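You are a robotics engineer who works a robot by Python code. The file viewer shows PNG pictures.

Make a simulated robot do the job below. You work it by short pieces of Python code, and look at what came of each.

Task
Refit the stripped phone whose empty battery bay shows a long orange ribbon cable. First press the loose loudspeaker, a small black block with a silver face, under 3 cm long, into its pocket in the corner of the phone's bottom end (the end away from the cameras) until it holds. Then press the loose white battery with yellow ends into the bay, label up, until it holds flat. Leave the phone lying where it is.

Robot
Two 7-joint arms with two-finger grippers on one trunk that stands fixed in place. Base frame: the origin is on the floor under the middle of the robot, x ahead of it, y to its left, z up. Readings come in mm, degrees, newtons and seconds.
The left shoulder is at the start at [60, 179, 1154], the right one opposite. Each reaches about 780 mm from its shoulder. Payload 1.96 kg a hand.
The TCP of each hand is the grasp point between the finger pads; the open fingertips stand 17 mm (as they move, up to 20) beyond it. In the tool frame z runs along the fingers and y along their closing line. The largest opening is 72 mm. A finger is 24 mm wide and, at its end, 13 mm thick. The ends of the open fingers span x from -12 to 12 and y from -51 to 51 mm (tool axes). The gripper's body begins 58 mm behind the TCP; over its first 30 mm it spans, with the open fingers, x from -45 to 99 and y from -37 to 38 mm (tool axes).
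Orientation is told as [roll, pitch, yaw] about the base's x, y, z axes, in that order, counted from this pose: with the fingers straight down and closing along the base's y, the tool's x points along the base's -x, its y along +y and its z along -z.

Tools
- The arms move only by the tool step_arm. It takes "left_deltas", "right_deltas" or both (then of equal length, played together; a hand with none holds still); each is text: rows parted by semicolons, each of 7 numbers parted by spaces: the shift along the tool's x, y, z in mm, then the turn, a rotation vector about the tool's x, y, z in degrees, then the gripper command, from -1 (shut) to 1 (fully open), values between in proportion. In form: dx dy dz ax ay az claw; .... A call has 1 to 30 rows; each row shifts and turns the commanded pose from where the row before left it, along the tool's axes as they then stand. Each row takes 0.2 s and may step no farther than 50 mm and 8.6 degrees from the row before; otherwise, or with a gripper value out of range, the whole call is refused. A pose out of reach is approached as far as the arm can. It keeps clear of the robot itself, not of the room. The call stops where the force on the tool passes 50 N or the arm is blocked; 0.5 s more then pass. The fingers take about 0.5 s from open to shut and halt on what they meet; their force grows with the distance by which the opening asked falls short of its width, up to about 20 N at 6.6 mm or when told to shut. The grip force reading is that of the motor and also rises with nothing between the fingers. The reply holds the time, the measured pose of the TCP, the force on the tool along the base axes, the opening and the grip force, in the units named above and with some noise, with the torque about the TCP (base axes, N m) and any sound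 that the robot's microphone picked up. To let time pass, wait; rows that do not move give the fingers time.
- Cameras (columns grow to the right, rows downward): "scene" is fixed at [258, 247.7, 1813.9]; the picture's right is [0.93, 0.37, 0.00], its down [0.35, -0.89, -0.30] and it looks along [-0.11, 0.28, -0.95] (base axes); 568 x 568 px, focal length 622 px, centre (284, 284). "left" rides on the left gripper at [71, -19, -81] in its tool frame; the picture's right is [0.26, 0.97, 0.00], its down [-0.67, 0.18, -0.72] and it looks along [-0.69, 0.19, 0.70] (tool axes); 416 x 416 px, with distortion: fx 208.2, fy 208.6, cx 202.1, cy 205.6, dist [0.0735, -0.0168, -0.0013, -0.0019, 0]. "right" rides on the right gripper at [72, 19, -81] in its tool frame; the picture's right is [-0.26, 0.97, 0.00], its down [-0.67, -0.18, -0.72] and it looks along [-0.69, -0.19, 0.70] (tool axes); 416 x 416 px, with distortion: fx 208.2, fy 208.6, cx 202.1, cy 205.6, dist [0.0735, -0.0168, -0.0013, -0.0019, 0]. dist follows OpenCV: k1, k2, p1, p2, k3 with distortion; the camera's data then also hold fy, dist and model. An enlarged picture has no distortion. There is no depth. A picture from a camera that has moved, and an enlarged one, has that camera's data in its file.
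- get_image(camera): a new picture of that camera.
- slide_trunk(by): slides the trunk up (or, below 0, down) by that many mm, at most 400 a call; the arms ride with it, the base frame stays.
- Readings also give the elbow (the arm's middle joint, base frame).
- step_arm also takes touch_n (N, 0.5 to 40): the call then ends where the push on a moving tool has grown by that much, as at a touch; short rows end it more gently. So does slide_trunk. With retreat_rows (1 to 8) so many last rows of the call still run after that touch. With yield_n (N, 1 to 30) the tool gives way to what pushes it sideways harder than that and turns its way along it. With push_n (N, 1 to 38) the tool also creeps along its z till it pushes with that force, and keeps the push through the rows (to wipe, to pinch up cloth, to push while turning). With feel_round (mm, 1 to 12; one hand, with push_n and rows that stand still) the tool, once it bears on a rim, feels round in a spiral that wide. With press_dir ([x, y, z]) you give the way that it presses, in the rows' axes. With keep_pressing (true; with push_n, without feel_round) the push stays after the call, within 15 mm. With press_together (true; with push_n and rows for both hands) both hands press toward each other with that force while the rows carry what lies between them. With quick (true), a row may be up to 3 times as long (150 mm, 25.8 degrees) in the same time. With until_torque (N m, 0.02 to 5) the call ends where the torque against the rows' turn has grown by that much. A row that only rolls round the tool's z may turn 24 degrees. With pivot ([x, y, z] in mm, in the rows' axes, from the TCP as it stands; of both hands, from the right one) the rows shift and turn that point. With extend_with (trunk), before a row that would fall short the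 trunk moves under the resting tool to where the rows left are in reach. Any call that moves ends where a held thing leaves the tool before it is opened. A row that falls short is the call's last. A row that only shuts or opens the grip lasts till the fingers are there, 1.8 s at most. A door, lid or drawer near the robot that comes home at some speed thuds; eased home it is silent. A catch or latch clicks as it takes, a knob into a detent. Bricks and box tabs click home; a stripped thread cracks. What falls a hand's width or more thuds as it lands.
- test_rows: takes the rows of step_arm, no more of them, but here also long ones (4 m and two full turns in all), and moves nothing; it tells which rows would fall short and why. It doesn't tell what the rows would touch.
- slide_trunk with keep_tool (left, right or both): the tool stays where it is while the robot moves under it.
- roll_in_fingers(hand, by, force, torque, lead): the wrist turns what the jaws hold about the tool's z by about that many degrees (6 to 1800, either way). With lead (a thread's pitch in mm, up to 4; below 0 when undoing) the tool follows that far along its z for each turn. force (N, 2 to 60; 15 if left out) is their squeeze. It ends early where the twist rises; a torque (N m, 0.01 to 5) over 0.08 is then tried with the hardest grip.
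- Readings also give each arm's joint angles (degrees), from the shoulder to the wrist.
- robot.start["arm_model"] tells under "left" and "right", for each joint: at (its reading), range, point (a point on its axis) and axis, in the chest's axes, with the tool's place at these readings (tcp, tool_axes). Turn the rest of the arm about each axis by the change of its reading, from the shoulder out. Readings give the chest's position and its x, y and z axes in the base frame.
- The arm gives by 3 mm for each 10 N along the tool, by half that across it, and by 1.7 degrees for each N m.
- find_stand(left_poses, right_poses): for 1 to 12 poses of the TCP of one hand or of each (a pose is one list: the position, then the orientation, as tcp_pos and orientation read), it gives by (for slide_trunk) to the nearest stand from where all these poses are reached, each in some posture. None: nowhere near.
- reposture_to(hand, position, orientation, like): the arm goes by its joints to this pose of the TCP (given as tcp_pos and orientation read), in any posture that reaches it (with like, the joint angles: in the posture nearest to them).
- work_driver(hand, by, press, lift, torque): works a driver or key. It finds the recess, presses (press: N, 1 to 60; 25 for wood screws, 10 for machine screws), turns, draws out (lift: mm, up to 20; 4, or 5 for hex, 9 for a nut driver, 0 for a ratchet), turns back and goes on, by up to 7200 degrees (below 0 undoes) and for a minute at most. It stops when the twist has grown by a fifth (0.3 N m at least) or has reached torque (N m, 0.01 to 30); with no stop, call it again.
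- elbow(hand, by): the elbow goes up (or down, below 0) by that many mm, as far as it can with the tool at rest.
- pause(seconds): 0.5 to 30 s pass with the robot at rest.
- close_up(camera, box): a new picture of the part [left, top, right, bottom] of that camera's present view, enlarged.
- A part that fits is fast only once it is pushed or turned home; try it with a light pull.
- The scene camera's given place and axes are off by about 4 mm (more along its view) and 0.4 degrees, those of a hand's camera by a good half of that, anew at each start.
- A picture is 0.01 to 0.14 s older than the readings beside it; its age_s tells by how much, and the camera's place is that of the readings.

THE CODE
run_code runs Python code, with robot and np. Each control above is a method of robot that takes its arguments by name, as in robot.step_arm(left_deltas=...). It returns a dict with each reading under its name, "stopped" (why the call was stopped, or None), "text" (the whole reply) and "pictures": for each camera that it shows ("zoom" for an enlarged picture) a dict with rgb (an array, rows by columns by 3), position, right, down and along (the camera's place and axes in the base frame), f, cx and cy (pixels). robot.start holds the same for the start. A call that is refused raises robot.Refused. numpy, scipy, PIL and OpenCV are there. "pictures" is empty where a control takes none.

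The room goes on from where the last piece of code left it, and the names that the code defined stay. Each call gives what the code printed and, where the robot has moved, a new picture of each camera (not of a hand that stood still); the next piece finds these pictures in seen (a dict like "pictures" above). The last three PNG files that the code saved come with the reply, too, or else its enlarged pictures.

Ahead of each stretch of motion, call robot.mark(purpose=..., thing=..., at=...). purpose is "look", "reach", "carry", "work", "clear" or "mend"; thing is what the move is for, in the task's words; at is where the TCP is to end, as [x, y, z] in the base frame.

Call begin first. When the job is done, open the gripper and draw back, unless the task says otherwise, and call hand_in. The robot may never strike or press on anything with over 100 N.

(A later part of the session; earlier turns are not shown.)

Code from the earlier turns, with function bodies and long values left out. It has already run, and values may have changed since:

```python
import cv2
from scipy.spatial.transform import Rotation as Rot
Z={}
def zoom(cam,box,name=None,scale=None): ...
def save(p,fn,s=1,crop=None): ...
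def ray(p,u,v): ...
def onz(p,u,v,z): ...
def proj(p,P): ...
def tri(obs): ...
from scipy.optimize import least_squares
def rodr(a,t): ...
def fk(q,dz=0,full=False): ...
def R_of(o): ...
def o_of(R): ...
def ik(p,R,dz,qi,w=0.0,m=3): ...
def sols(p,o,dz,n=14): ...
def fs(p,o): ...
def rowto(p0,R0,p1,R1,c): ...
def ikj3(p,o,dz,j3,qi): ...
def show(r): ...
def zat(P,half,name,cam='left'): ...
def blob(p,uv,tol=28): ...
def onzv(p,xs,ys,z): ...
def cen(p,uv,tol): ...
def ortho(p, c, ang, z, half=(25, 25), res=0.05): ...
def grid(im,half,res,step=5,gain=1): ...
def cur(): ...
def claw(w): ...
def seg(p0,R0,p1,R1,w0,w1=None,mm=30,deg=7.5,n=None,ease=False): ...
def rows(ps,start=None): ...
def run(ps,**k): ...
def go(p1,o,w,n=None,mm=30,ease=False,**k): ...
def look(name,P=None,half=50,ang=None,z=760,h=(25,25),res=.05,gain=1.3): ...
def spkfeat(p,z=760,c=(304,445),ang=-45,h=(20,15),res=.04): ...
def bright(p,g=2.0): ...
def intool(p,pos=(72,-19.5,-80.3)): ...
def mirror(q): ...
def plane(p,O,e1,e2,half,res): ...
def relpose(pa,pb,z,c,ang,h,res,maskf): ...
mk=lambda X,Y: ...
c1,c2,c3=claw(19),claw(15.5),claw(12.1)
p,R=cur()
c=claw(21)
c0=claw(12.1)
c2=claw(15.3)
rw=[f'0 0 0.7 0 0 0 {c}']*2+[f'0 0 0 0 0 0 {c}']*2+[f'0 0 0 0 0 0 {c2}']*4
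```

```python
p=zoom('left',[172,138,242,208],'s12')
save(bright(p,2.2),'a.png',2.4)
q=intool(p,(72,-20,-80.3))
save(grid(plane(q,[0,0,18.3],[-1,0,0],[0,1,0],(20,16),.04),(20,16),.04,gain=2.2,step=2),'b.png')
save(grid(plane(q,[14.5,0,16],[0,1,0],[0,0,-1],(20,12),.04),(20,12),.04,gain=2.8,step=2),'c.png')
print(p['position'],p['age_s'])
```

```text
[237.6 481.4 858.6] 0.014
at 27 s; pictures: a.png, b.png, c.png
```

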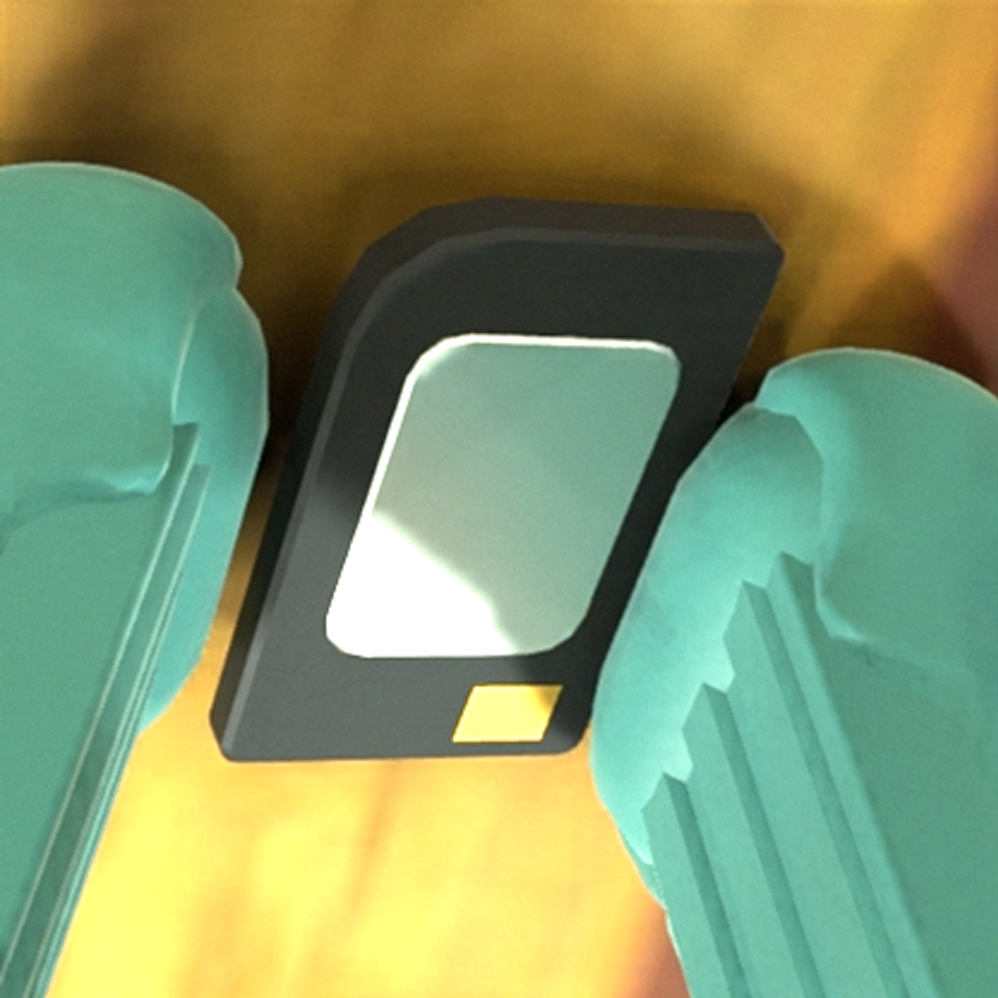

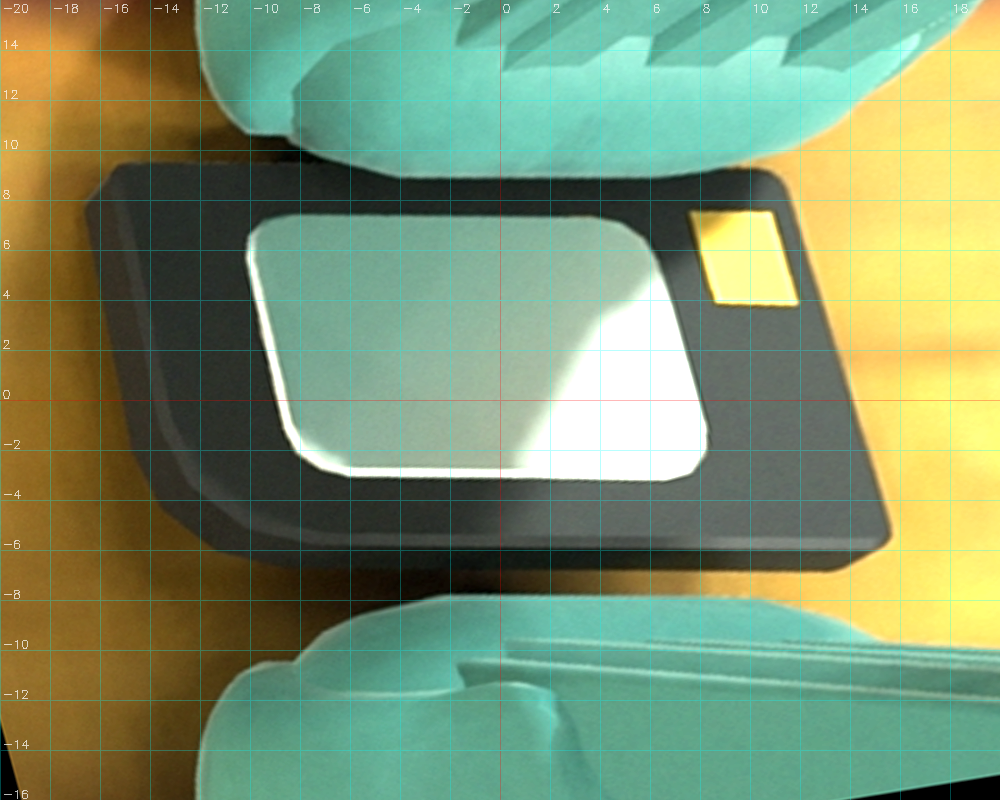

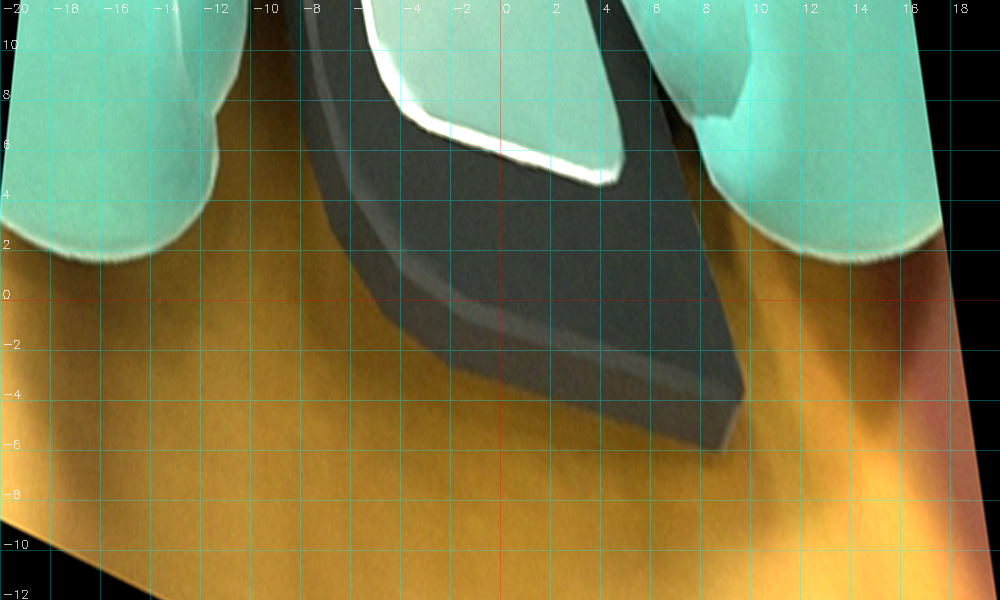

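```python
def toolview(name,zp=18.3):
    p=zoom('left',[172,138,242,208],name)
    q=intool(p,(72,-19.8,-80.3))
    save(grid(plane(q,[0,0,zp],[-1,0,0],[0,1,0],(20,16),.04),(20,16),.04,gain=2.0,step=2),'b.png');print(p['position'])
c2=claw(15.3)
r=show(robot.step_arm(left_deltas=f'0 0 -1.5 0 0 0 {c2}; 0 0 -2 0 0 0 {c2}; 0 0 -2 0 0 0 {c2}'))
toolview('s13')
```

```text
t 28.3 stop None p [300.0, 442.1, 784.6] o [-0.2, 0.0, -48.0] F [-0.5, 0.5, -0.1] M [-0.03, 0.03, 0.02] w 16.2 g 0.1 q [11.0, 36.0, -40.8, 119.3, -141.7, -38.3, 54.3]
    ["left joints allow a turn about the tool's z of: [240.0, -140.0]"]
[239.3 483.  864. ]
at 28 s; pictures: scene, left, b.png
```

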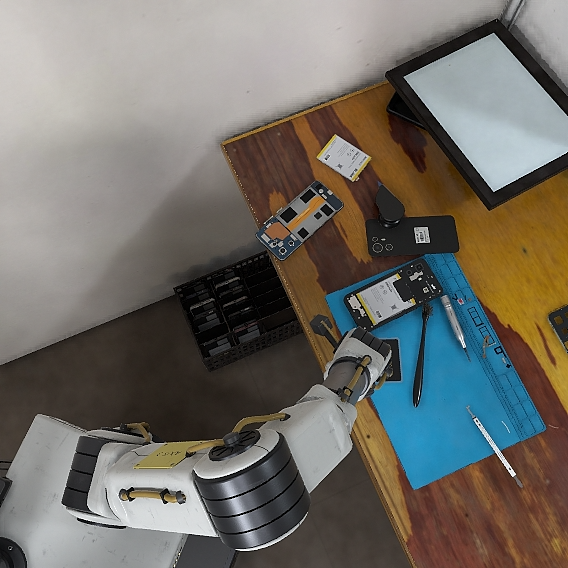

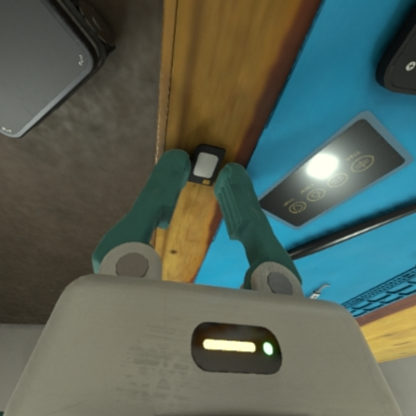

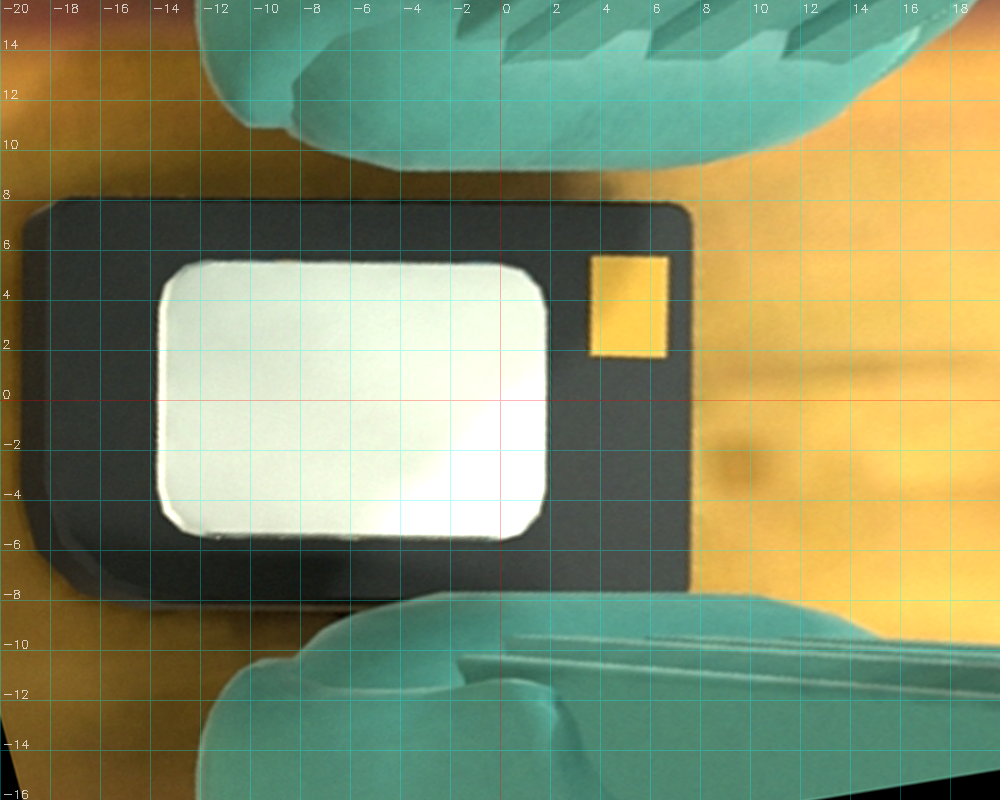

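```python
p=zoom('left',[130,90,290,250],'s13w')
ims=[grid(ortho(Z[n],(301,442),-45,757,(25,32),.08),(25,32),.08,gain=1.6) for n in ('s10','s11','s13w')]
save(np.hstack(ims),'a.png')
ims=[grid(ortho(Z[n],(301,442),-45,757,(25,32),.08),(25,32),.08,gain=1.6) for n in ('s5','s8','s9')]
save(np.hstack(ims),'b.png')
```

```text
at 28 s; pictures: a.png, b.png
```

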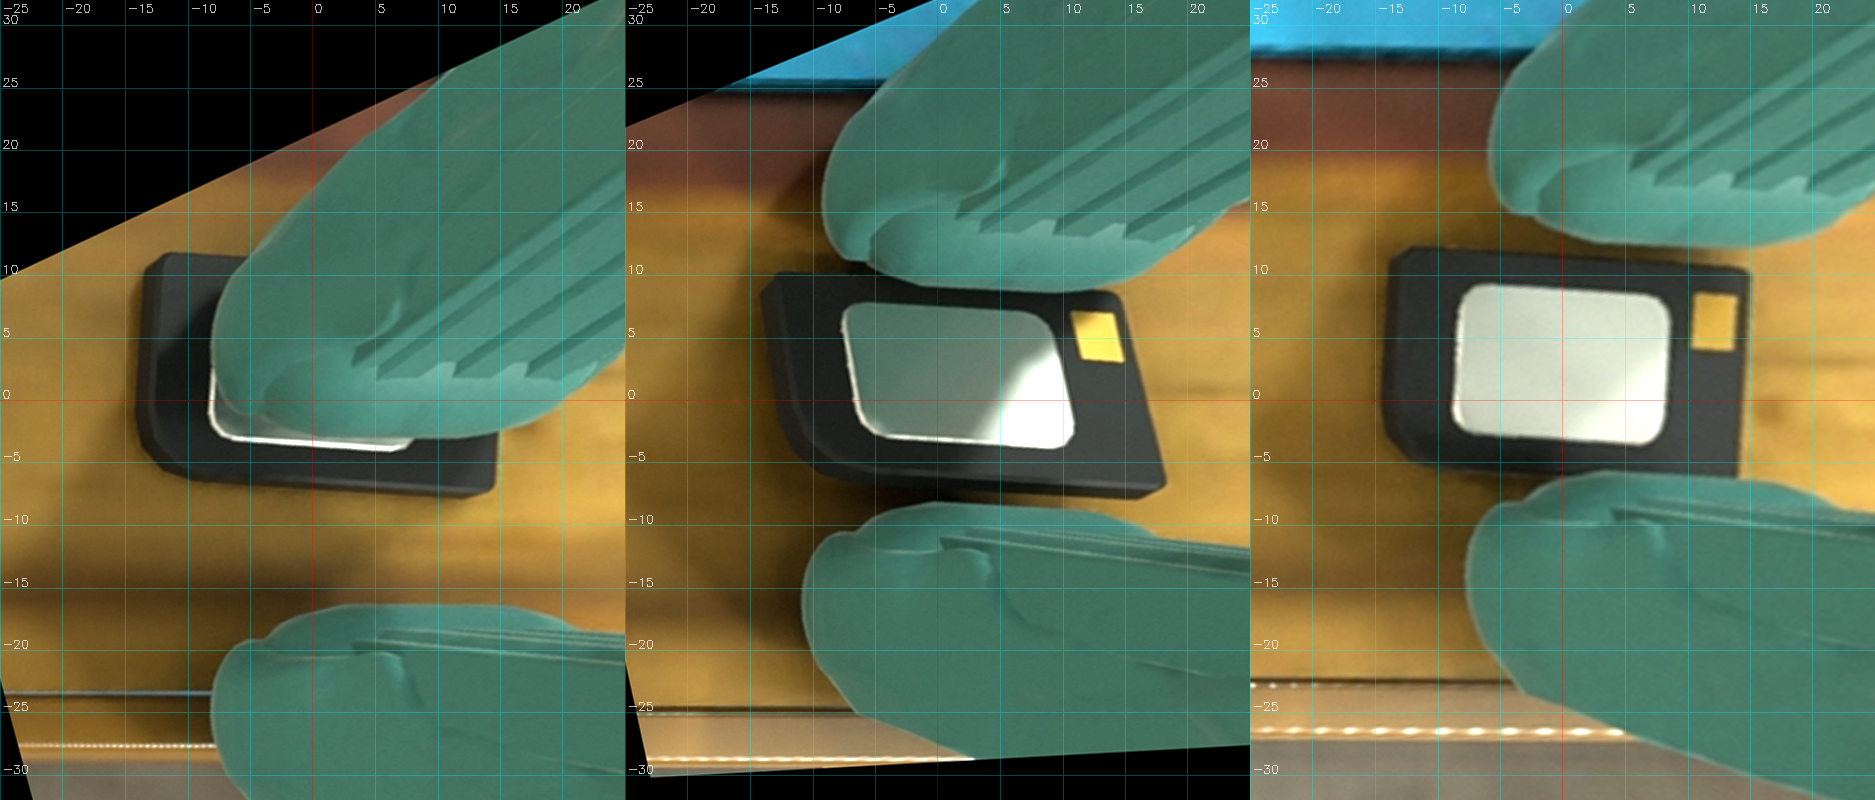

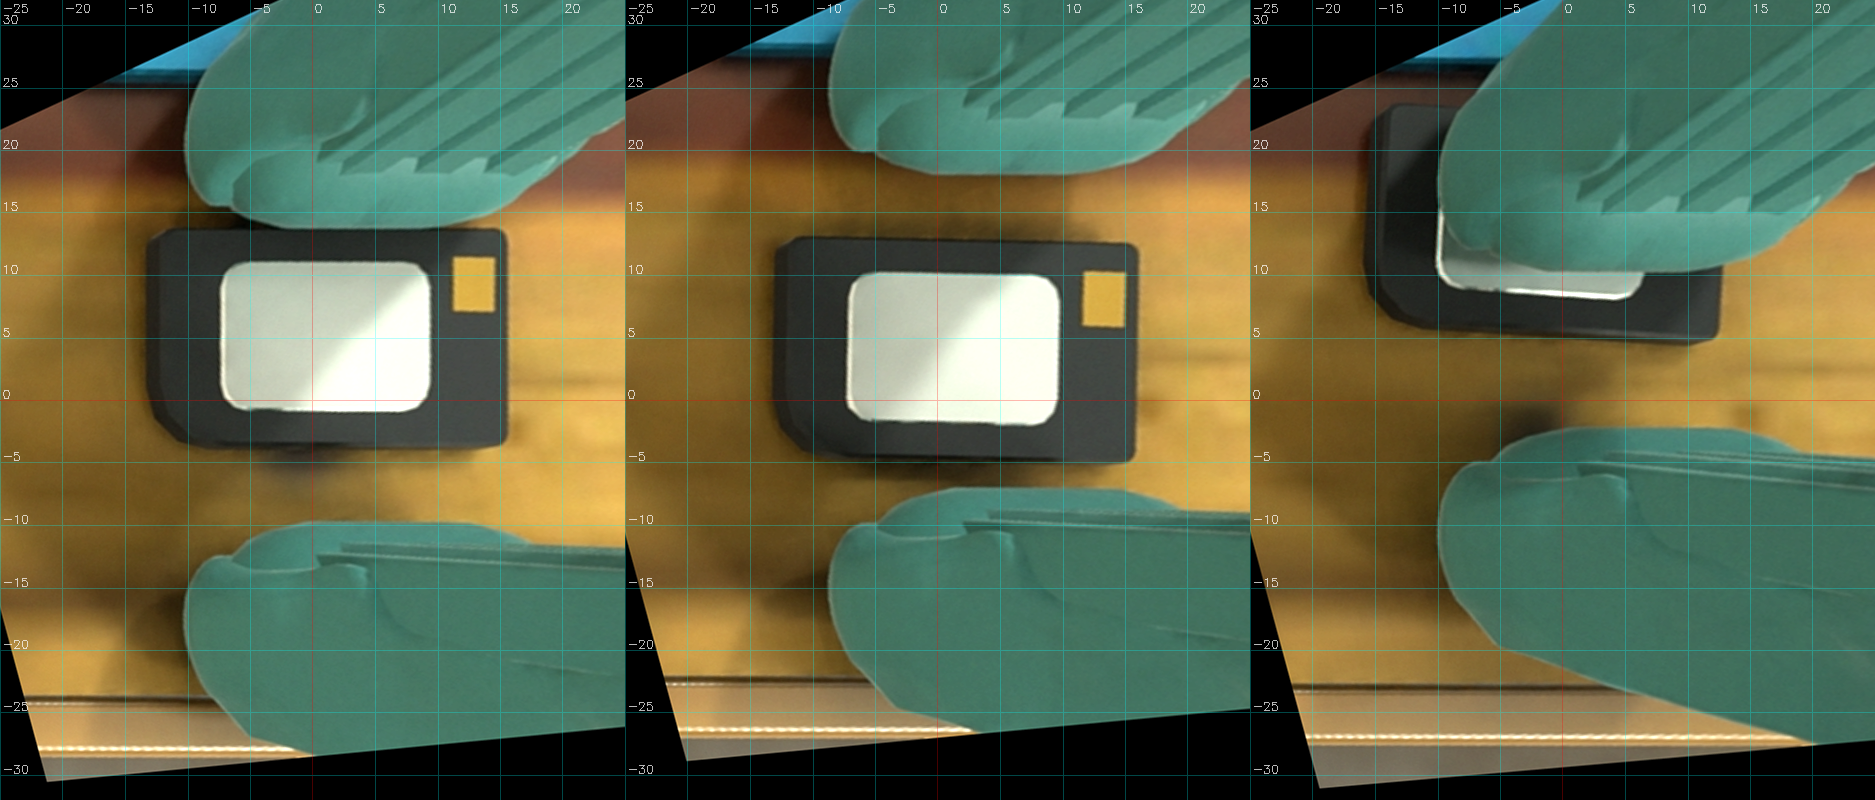

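```python
c=claw(12.4)
r=show(robot.step_arm(left_deltas=f'0.2 0.7 0 -0.1 0 0 {c}; 0.2 0.4 0.3 -0.05 0 0 {c}; 0 0 0.7 0 0 0 {c}; '+'; '.join([f'0 0 0.6 0 0 0 {c}']*12),touch_n=4))
toolview('s14')
```

```text
t 31.5 stop stopped in row 14 (left hand): the force on the tool changed by as much as was asked; the commanded pose now lies on the row's line, as far along as the tool got p [302.0, 443.3, 780.2] o [-0.2, 0.0, -48.0] F [0.5, 0.2, 0.5] M [0.05, -0.04, 0.02] w 12.4 g 0.4 q [11.6, 37.0, -40.2, 118.8, -140.9, -38.1, 53.8]
    ["left joints allow a turn about the tool's z of: [240.0, -140.0]", "stopped in row 14 (left hand): the force on the tool changed by as much as was asked; the commanded pose now lies on the row's line, as far along as the tool got"]
[238.7 485.1 859.6]
at 31 s; pictures: scene, left, b.png
```

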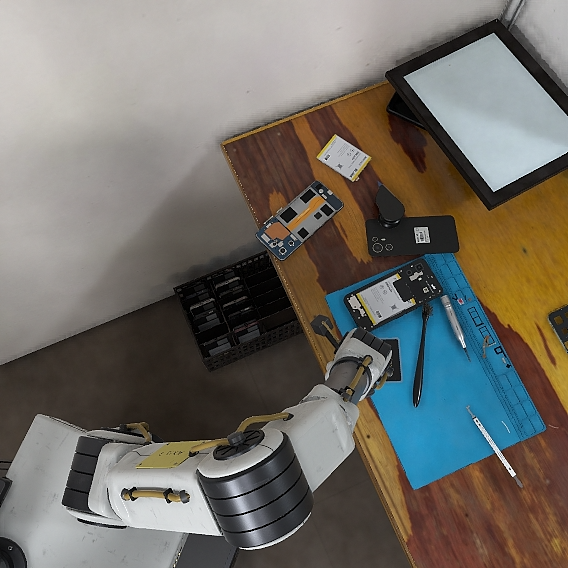

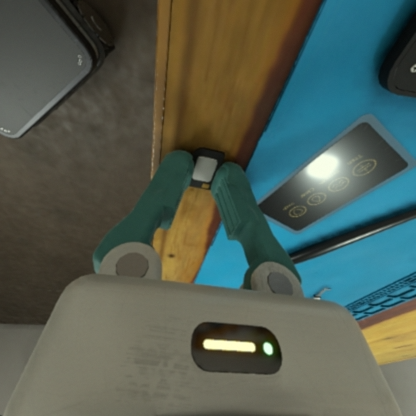

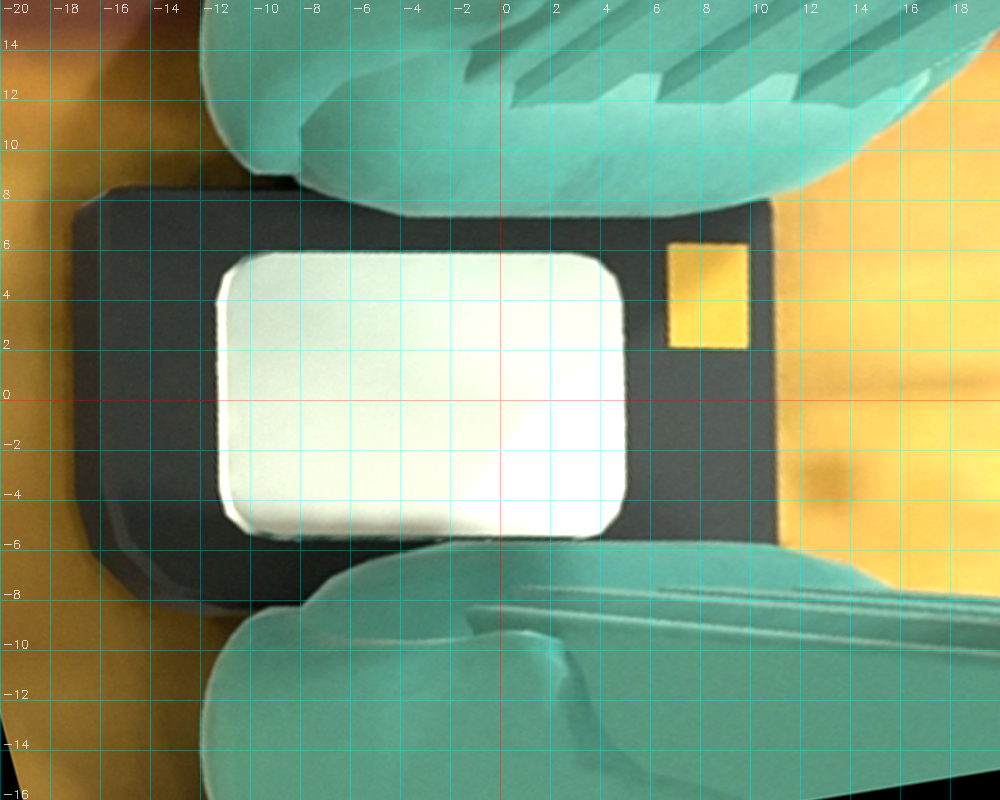

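```python
c=claw(17.6)
r=show(robot.step_arm(left_deltas=f'0.4 0 0 0 0 0 {c}; 0 0 0 0 0 0 {c}; 0 0 0 0 0 0 {c}'))
r=show(robot.step_arm(left_deltas=f'0 0 1 0 0 0 {c}; 0 0 0.7 0 0 0 {c}; '+'; '.join([f'0 0 0 0 0 0 {c}']*4),push_n=4))
toolview('s15')
```

```text
t 32.4 stop None p [301.8, 443.7, 780.2] o [-0.3, 0.0, -48.0] F [0.0, 0.1, 0.0] M [-0.02, -0.02, -0.02] w 17.7 g 0.1 q [11.6, 37.0, -40.3, 118.7, -140.9, -38.2, 53.8]
    ["left joints allow a turn about the tool's z of: [240.0, -140.0]"]
t 33.8 stop None p [302.0, 443.7, 780.0] o [0.0, 0.0, -47.9] F [-1.3, 0.9, 3.3] M [0.03, -0.01, 0.01] w 17.7 g 0.0 q [11.5, 37.1, -40.3, 118.7, -140.8, -38.1, 53.8]
    ["left joints allow a turn about the tool's z of: [240.0, -140.0]"]
[238.6 485.4 859.5]
at 34 s; pictures: scene, left, b.png
```

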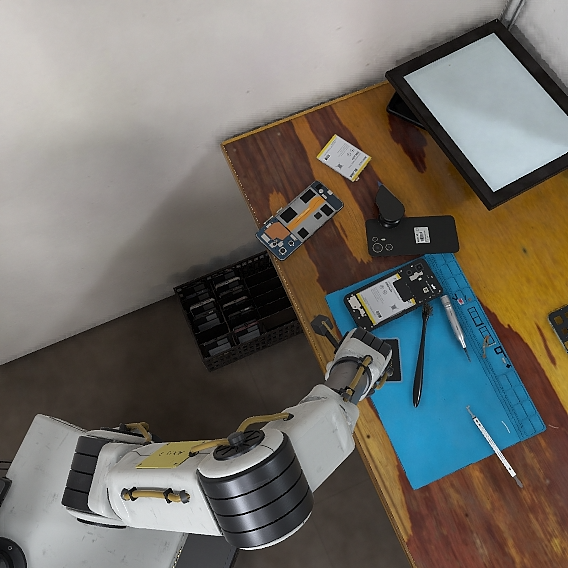

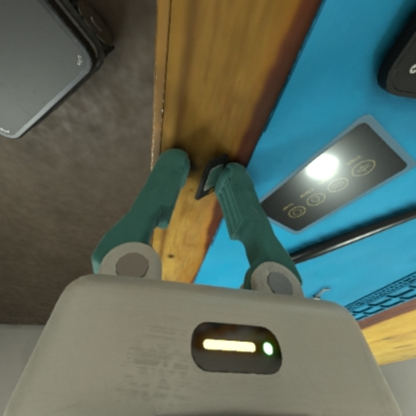

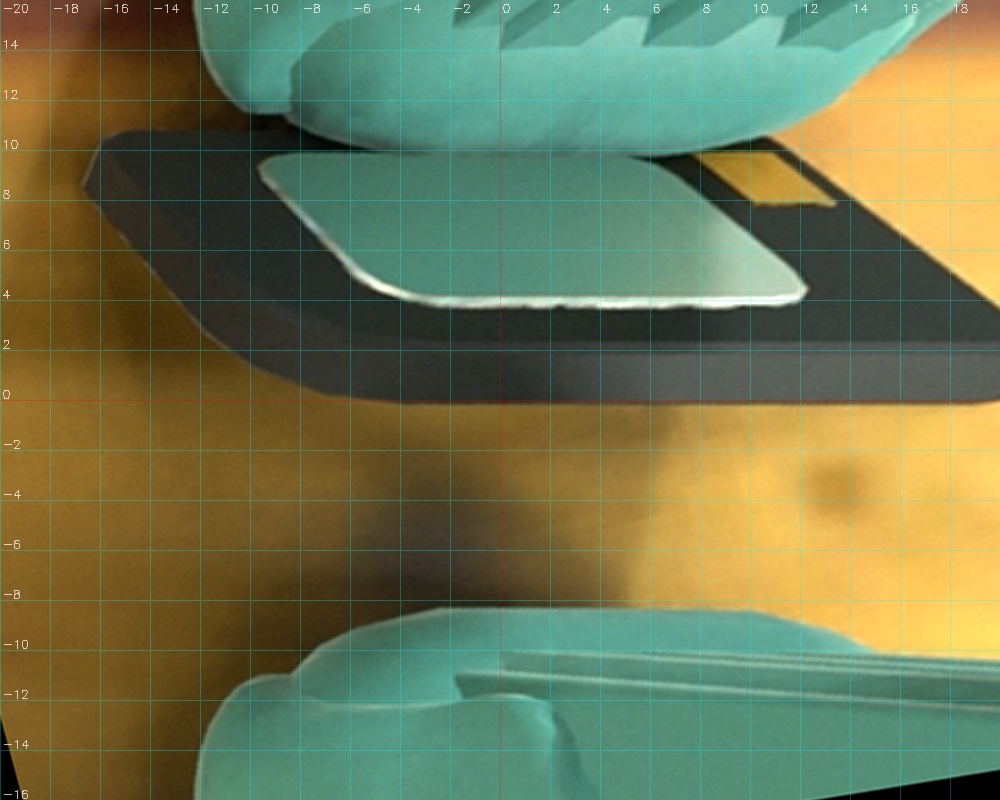

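```python
c0=claw(17.6);c=claw(21)
r=show(robot.step_arm(left_deltas=f'0 0 -2.2 0 0 0 {c0}; 0 0.4 -1 0 0 0 {c}; 0 0.4 0 0 0 0 {c}'))
toolview('s16')
```

```text
t 34.6 stop None p [302.0, 443.5, 781.3] o [0.0, 0.0, -47.9] F [0.4, 0.0, 0.1] M [-0.04, -0.02, 0.02] w 21.8 g 0.1 q [11.3, 36.9, -40.7, 118.7, -141.1, -38.4, 54.0]
    ["left joints allow a turn about the tool's z of: [240.0, -140.0]"]
[239.6 484.7 861.2]
at 35 s; pictures: scene, left, b.png
```

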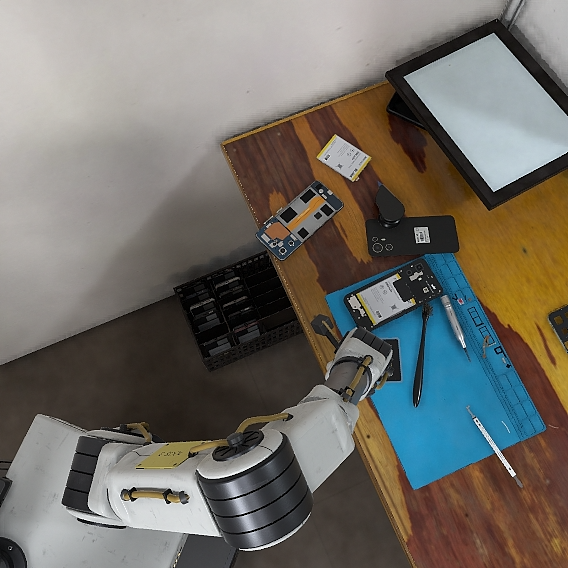

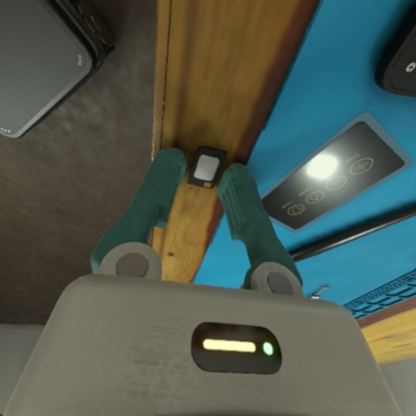

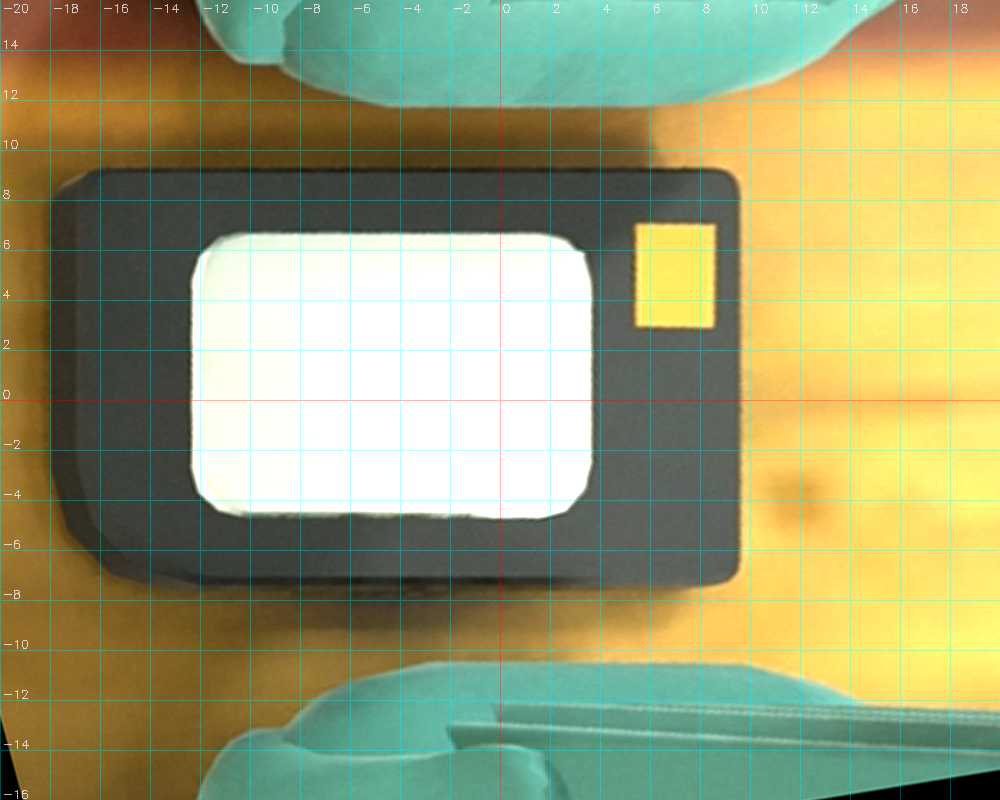

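```python
c=claw(18.6)
r=show(robot.step_arm(left_deltas=f'0 1.3 0 0 0 0 {c}; 0 0 0.3 0 0 0 {c}; 0 0 1 0 0 0 {c}; 0 0 1 0 0 0 {c}'))
r=show(robot.step_arm(left_deltas=f'0 0 0.7 0 0 0 {c}; '+'; '.join([f'0 0 0 0 0 0 {c}']*4),push_n=5))
toolview('s17')
```

```text
t 35.6 stop None p [302.1, 444.4, 779.9] o [-0.1, 0.0, -47.9] F [0.7, -0.7, 0.8] M [0.02, -0.03, 0.01] w 18.5 g 0.0 q [11.5, 37.3, -40.4, 118.3, -140.8, -38.5, 53.9]
    ["left joints allow a turn about the tool's z of: [240.0, -140.0]"]
t 36.9 stop None p [302.2, 444.5, 779.8] o [-0.1, 0.0, -48.0] F [-0.1, -1.1, 6.6] M [0.03, -0.09, 0.01] w 17.8 g 0.0 q [11.6, 37.4, -40.3, 118.3, -140.6, -38.4, 53.7]
    ["left joints allow a turn about the tool's z of: [240.0, -140.0]"]
[241.  484.9 858.8]
at 37 s; pictures: scene, left, b.png
```

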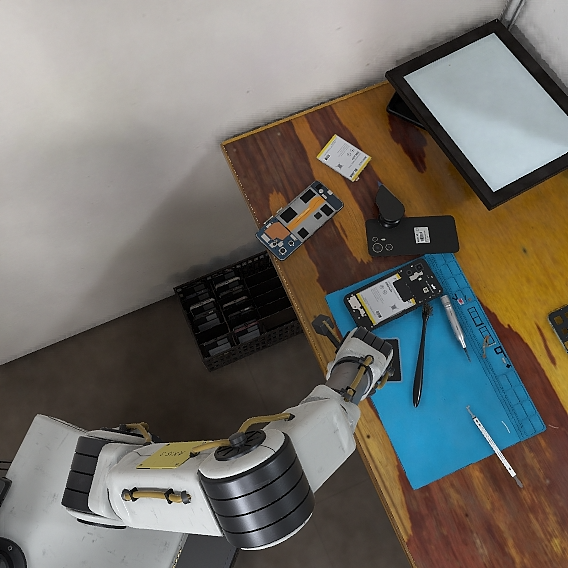

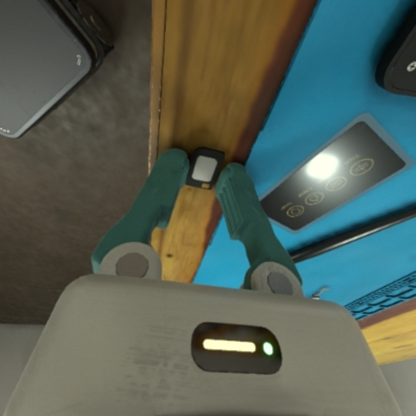

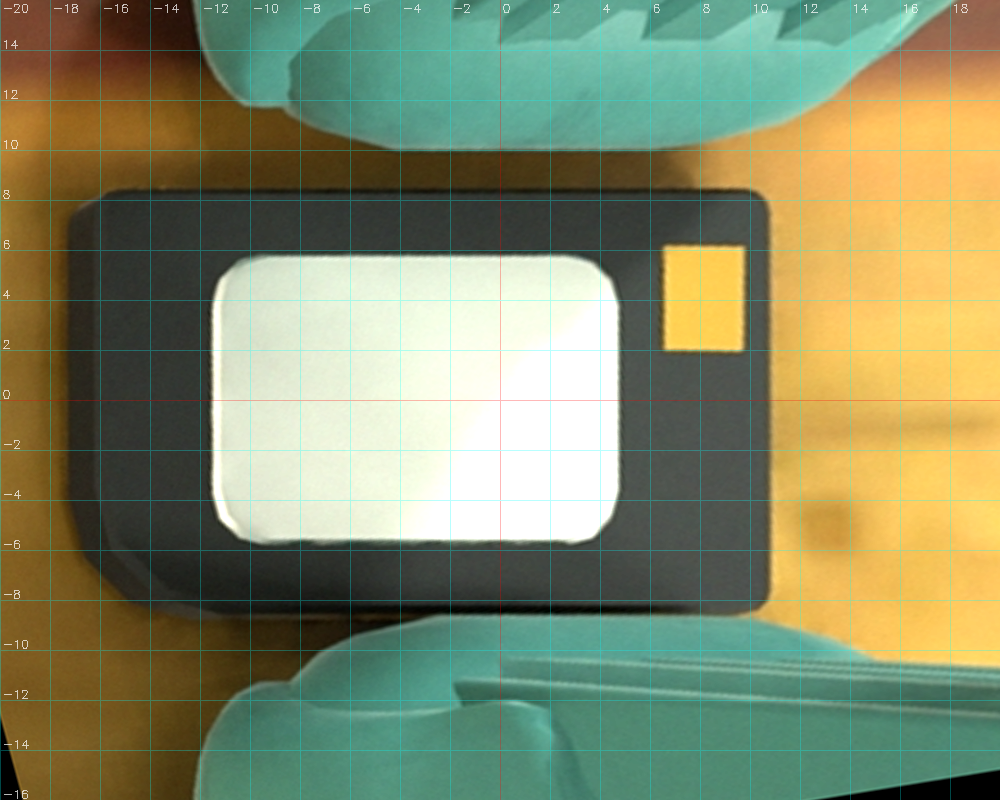

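```python
Z['s17_full']=robot.get_image(camera='left')['pictures']['left']
def projv(p,P,dp=np.zeros(3),dr=np.zeros(3)):
    A=Rot.from_rotvec(np.radians(dr)).as_matrix()@np.array([p['right'],p['down'],p['along']]).T
    C_=(P-p['position']-dp)@np.linalg.inv(A).T;x=C_[:,0]/C_[:,2];y=C_[:,1]/C_[:,2]
    if 'dist' in p:
        k1,k2,p1,p2,k3=p['dist'];r2=x*x+y*y;f=1+k1*r2+k2*r2*r2
        x,y=x*f+2*p1*x*y+p2*(r2+2*x*x),y*f+p1*(r2+2*y*y)+2*p2*x*y
    return np.c_[p['cx']+p['f']*x,p['cy']+p.get('fy',p['f'])*y]
def feat2(p):
    q=intool(p,(72,-19.8,-80.3));h=(20,16);res=.04
    im=plane(q,[0,0,18.3],[-1,0,0],[0,1,0],h,res).astype(float)
    gr=im[...,2];n,l,st,ce=cv2.connectedComponentsWithStats((gr>75).astype(np.uint8))
    k=l[400,450];x0,y0,w,hh=st[k,:4]
    # subpixel outer body edges via red channel
    red=cv2.GaussianBlur(im[...,0],(0,0),1.5);blue=cv2.GaussianBlur(gr,(0,0),1.5)
    def edge(prof,a,b):
        g=np.abs(np.gradient(prof));i=a+np.argmax(g[a:b]);ww=g[i-4:i+5];return (ww*np.arange(i-4,i+5)).sum()/ww.sum()
    rowp=red[y0+hh//2-10:y0+hh//2+40].mean(0)
    xl=edge(rowp,max(5,x0-170),x0-100);xr=edge(rowp,x0+w+130,x0+w+190)
    return (xr-xl)*res,xr*res-20
for n in ('s3','s4','s5','s8','s13','s14','s16','s17'):
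    print(n,Z[n]['position'][2],np.round(feat2(Z[n]),3).tolist())
p=zoom('left',[130,90,290,250],'s17w')
save(grid(ortho(p,cur()[0],-48,757,(40,40),.08),(40,40),.08,gain=1.6),'a.png')
```

```text
Traceback (most recent call last):
  File "code34", line 23, in <module>
    print(n,Z[n]['position'][2],np.round(feat2(Z[n]),3).tolist())
                                         ~~~~~^^^^^^
  File "code34", line 20, in feat2
    xl=edge(rowp,max(5,x0-170),x0-100);xr=edge(rowp,x0+w+130,x0+w+190)
  File "code34", line 18, in edge
    g=np.abs(np.gradient(prof));i=a+np.argmax(g[a:b]);ww=g[i-4:i+5];return (ww*np.arange(i-4,i+5)).sum()/ww.sum()
                                    ~~~~~~~~~^^^^^^^^
ValueError: attempt to get argmax of an empty sequence
at 37 s; pictures: none, as the robot has not moved
```

```python
from scipy.ndimage import map_coordinates
e1=np.array([.7071,-.7071,0]);e2=np.array([.7071,.7071,0]);O=np.array([302,444,757.])
def region(x0,x1,y0,y1,dz=0,s=.5):
    X,Y=np.meshgrid(np.arange(x0,x1,s),np.arange(y0,y1,s));return O+[0,0,dz]+X.reshape(-1,1)*e1+Y.reshape(-1,1)*e2
Pw=np.vstack([region(-60,-25,-28,-20),region(-68,-25,12,30),region(88,102,-12,-2),region(75,115,10,28),region(-28,22,78,95,3.5),region(8,24,66,80,3.5),region(-48,-30,62,105,3.5)])
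def prep(p,s):
    g=np.log(p['rgb'].astype(np.float32).mean(2)+10);return cv2.GaussianBlur(g,(0,0),s)-cv2.GaussianBlur(g,(0,0),s*2.5)
def align(pa,pb):
    x=np.zeros(6)
    for s in (2.5,1.5,.8):
        A=prep(pa,s);B=prep(pb,s);ua=projv(pa,Pw)-.5;va=map_coordinates(A,[ua[:,1],ua[:,0]],order=1)
        def f(x):
            ub=projv(pb,Pw,x[:3],x[3:])-.5;return np.r_[map_coordinates(B,[ub[:,1],ub[:,0]],order=1)-va,x[3:]*.3]
        x=least_squares(f,x,loss='soft_l1',f_scale=.03,diff_step=None,x_scale=[1,1,1,.3,.3,.3],jac=lambda x:np.array([(f(x+d)-f(x-d))/.1 for d in np.eye(6)*.05]).T).x
    return x,np.std(f(x))/np.std(va)
for n in ('s4','s6','s7','s8','s9','s10','s11','s17'):
    x,e=align(Z['s5_full'],Z[n+'_full']);d=Z[n+'_full']['position']+x[:3]-Z['s5_full']['position']
    print(n,'rel',np.array([d@e1,d@e2,d[2]]),x[3:],round(e,2))
p=zoom('left',[130,90,290,250],'s17w')
save(grid(ortho(p,cur()[0],-48,757,(40,40),.08),(40,40),.08,gain=1.6),'a.png')
```

```text
s4 rel [0.35 2.2  0.64] [-0.09  0.04 -0.02] 0.25
s6 rel [0.74 0.97 0.54] [-0.03 -0.05  0.01] 0.3
s7 rel [ 0.06 -8.08 -0.31] [ 0.05 -0.33 -0.02] 0.31
s8 rel [0.85 0.99 1.71] [-0.06 -0.05 -0.05] 0.26
s9 rel [ 0.6  -0.12  1.45] [-0.07 -0.14  0.  ] 0.26
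s10 rel [ -0.41 -14.04   0.5 ] [ 0.12 -0.7  -0.16] 0.37
s11 rel [-0.03  2.9   0.06] [-0.01  0.08 -0.02] 0.26
s17 rel [0.24 6.28 0.33] [-0.12  0.18  0.03] 0.28
at 37 s; pictures: a.png
```

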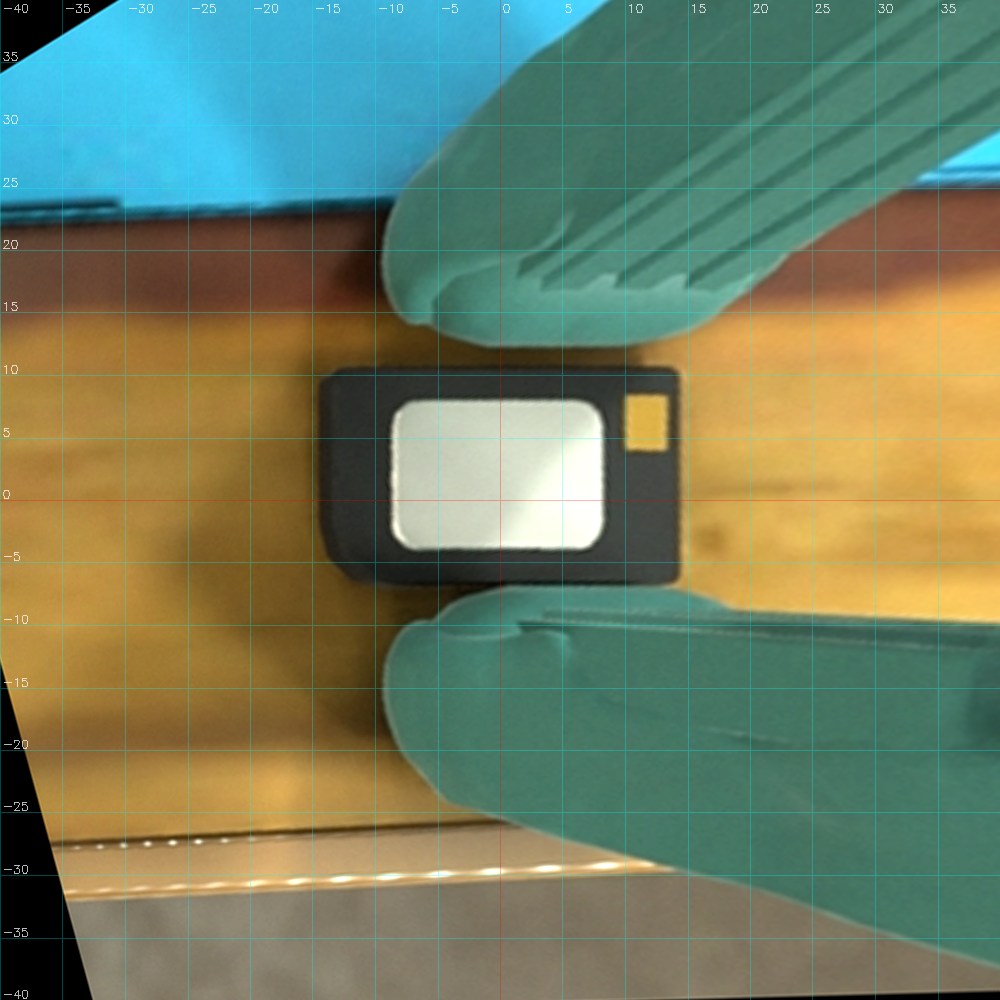

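```python
c=claw(14.2);c0=claw(18.6)
r=show(robot.step_arm(left_deltas=f'0 0 -0.9 -0.25 0 0 {c0}; '+'; '.join([f'0 0 0 0 0 0 {c}']*4)))
toolview('s18')
```

```text
t 38.2 stop None p [301.6, 444.4, 779.7] o [0.2, -0.1, -47.9] F [-0.8, -0.5, 2.4] M [-0.03, 0.04, 0.0] w 13.6 g 0.1 q [11.8, 37.1, -40.2, 118.7, -140.3, -37.9, 53.2]
    ["left joints allow a turn about the tool's z of: [240.0, -140.0]"]
[239.3 486.2 858.4]
at 38 s; pictures: scene, left, b.png
```

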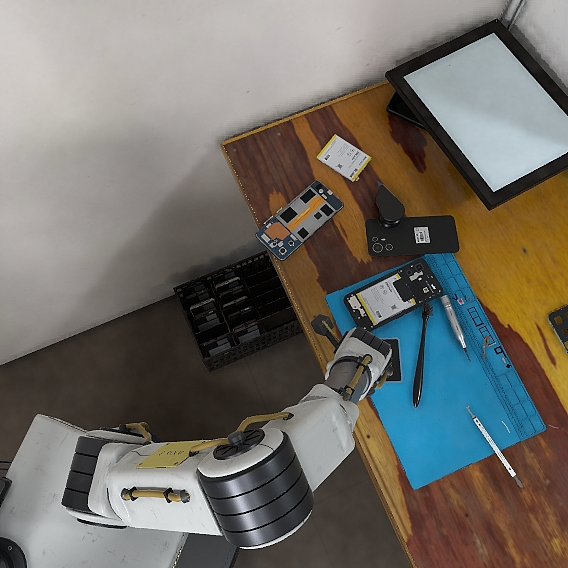

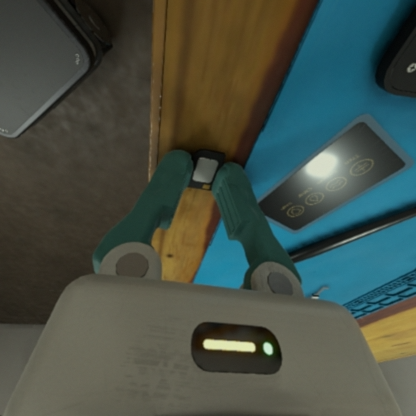

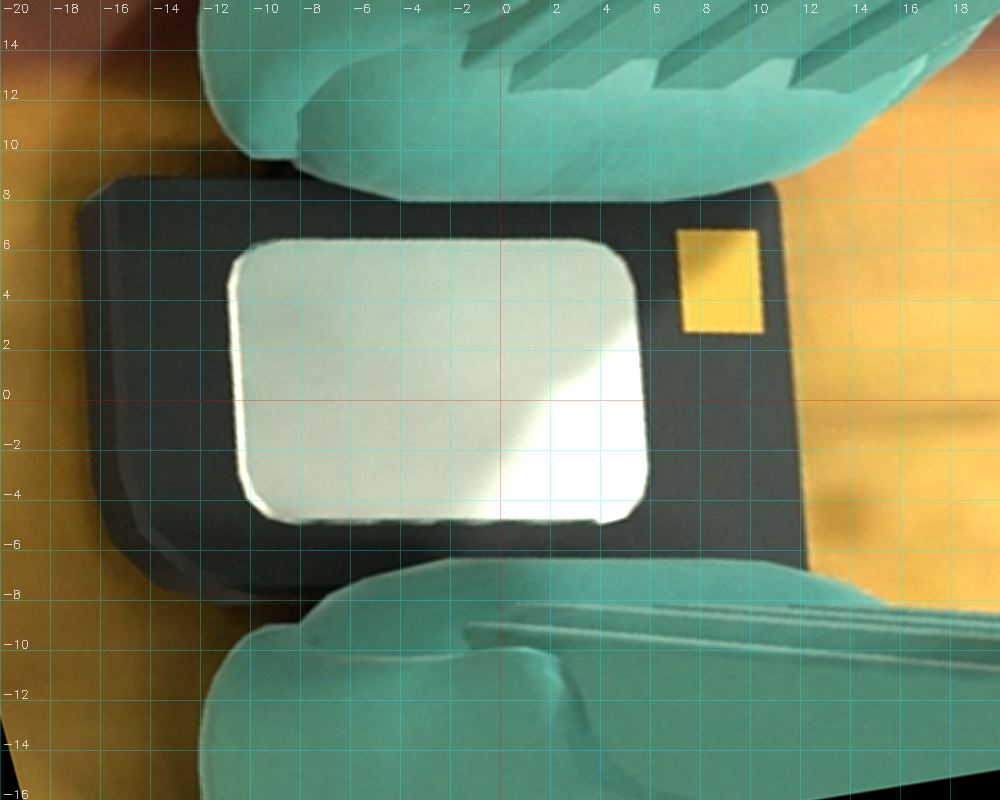

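```python
c=claw(14.2)
r=show(robot.step_arm(left_deltas=f'0 0 -1 0 0 0 {c}; 0 0 -1.2 0 0 0 {c}; 0 0 -1.3 0 0 0 {c}'))
toolview('s19')
```

```text
t 39.1 stop None p [303.9, 443.4, 781.4] o [0.3, -0.1, -47.9] F [-0.1, -0.1, 0.2] M [-0.01, 0.01, -0.02] w 14.0 g 0.0 q [11.4, 36.7, -40.7, 118.8, -140.6, -38.2, 53.5]
    ["left joints allow a turn about the tool's z of: [240.0, -140.0]"]
[240.3 484.9 861.8]
at 39 s; pictures: scene, b.png
```

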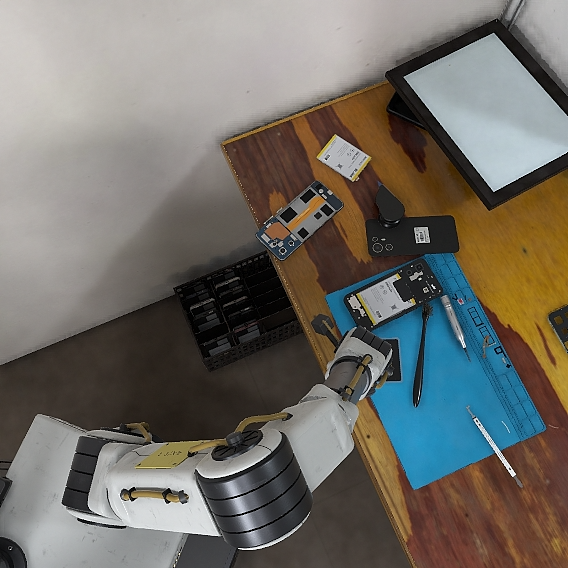

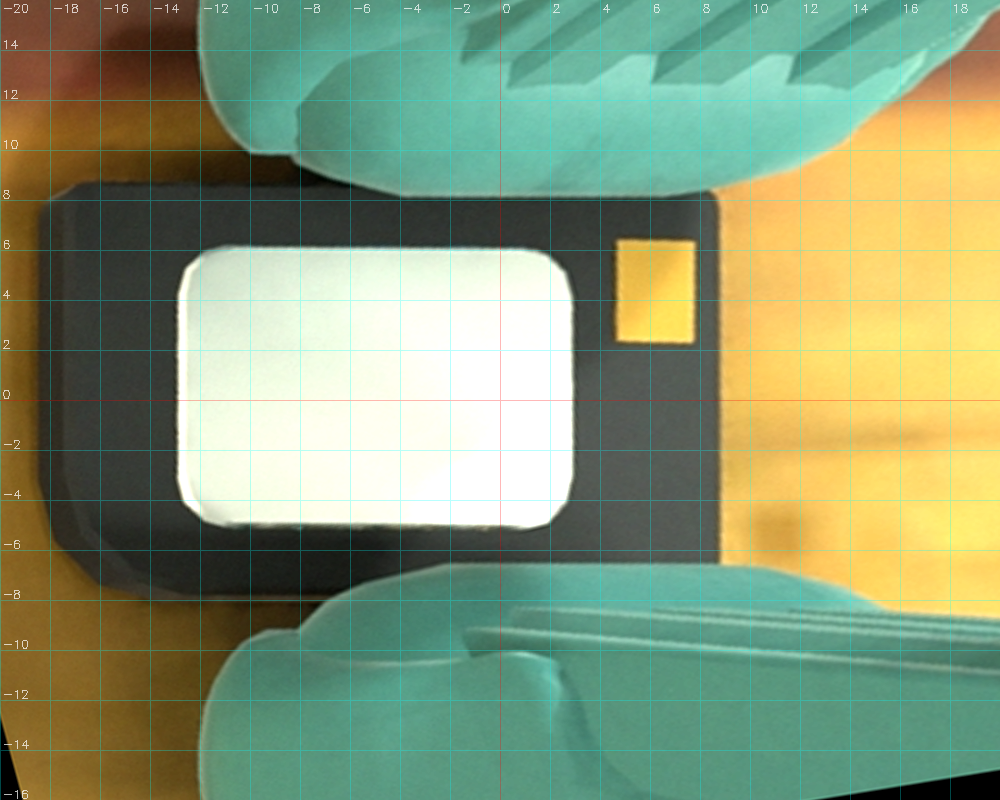

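```python
c=claw(14.2)
r=show(robot.step_arm(left_deltas=f'0 1.25 0 0.1 0 0 {c}; 0 0 1.3 0 0 0 {c}; 0 0 1.3 0 0 0 {c}; 0 0 1 0 0 0 {c}; 0 0 0.8 0 0 0 {c}; 0 0 0 0 0 0 {c}; 0 0 0 0 0 0 {c}'))
toolview('s20')
```

```text
t 40.6 stop None p [303.9, 445.6, 778.6] o [0.2, -0.1, -47.9] F [0.1, -1.2, 3.6] M [-0.02, 0.04, 0.0] w 14.0 g 0.0 q [11.9, 37.5, -40.2, 118.1, -140.1, -38.3, 53.1]
    ["left joints allow a turn about the tool's z of: [240.0, -140.0]"]
[242.3 487.2 858.9]
at 41 s; pictures: scene, b.png
```

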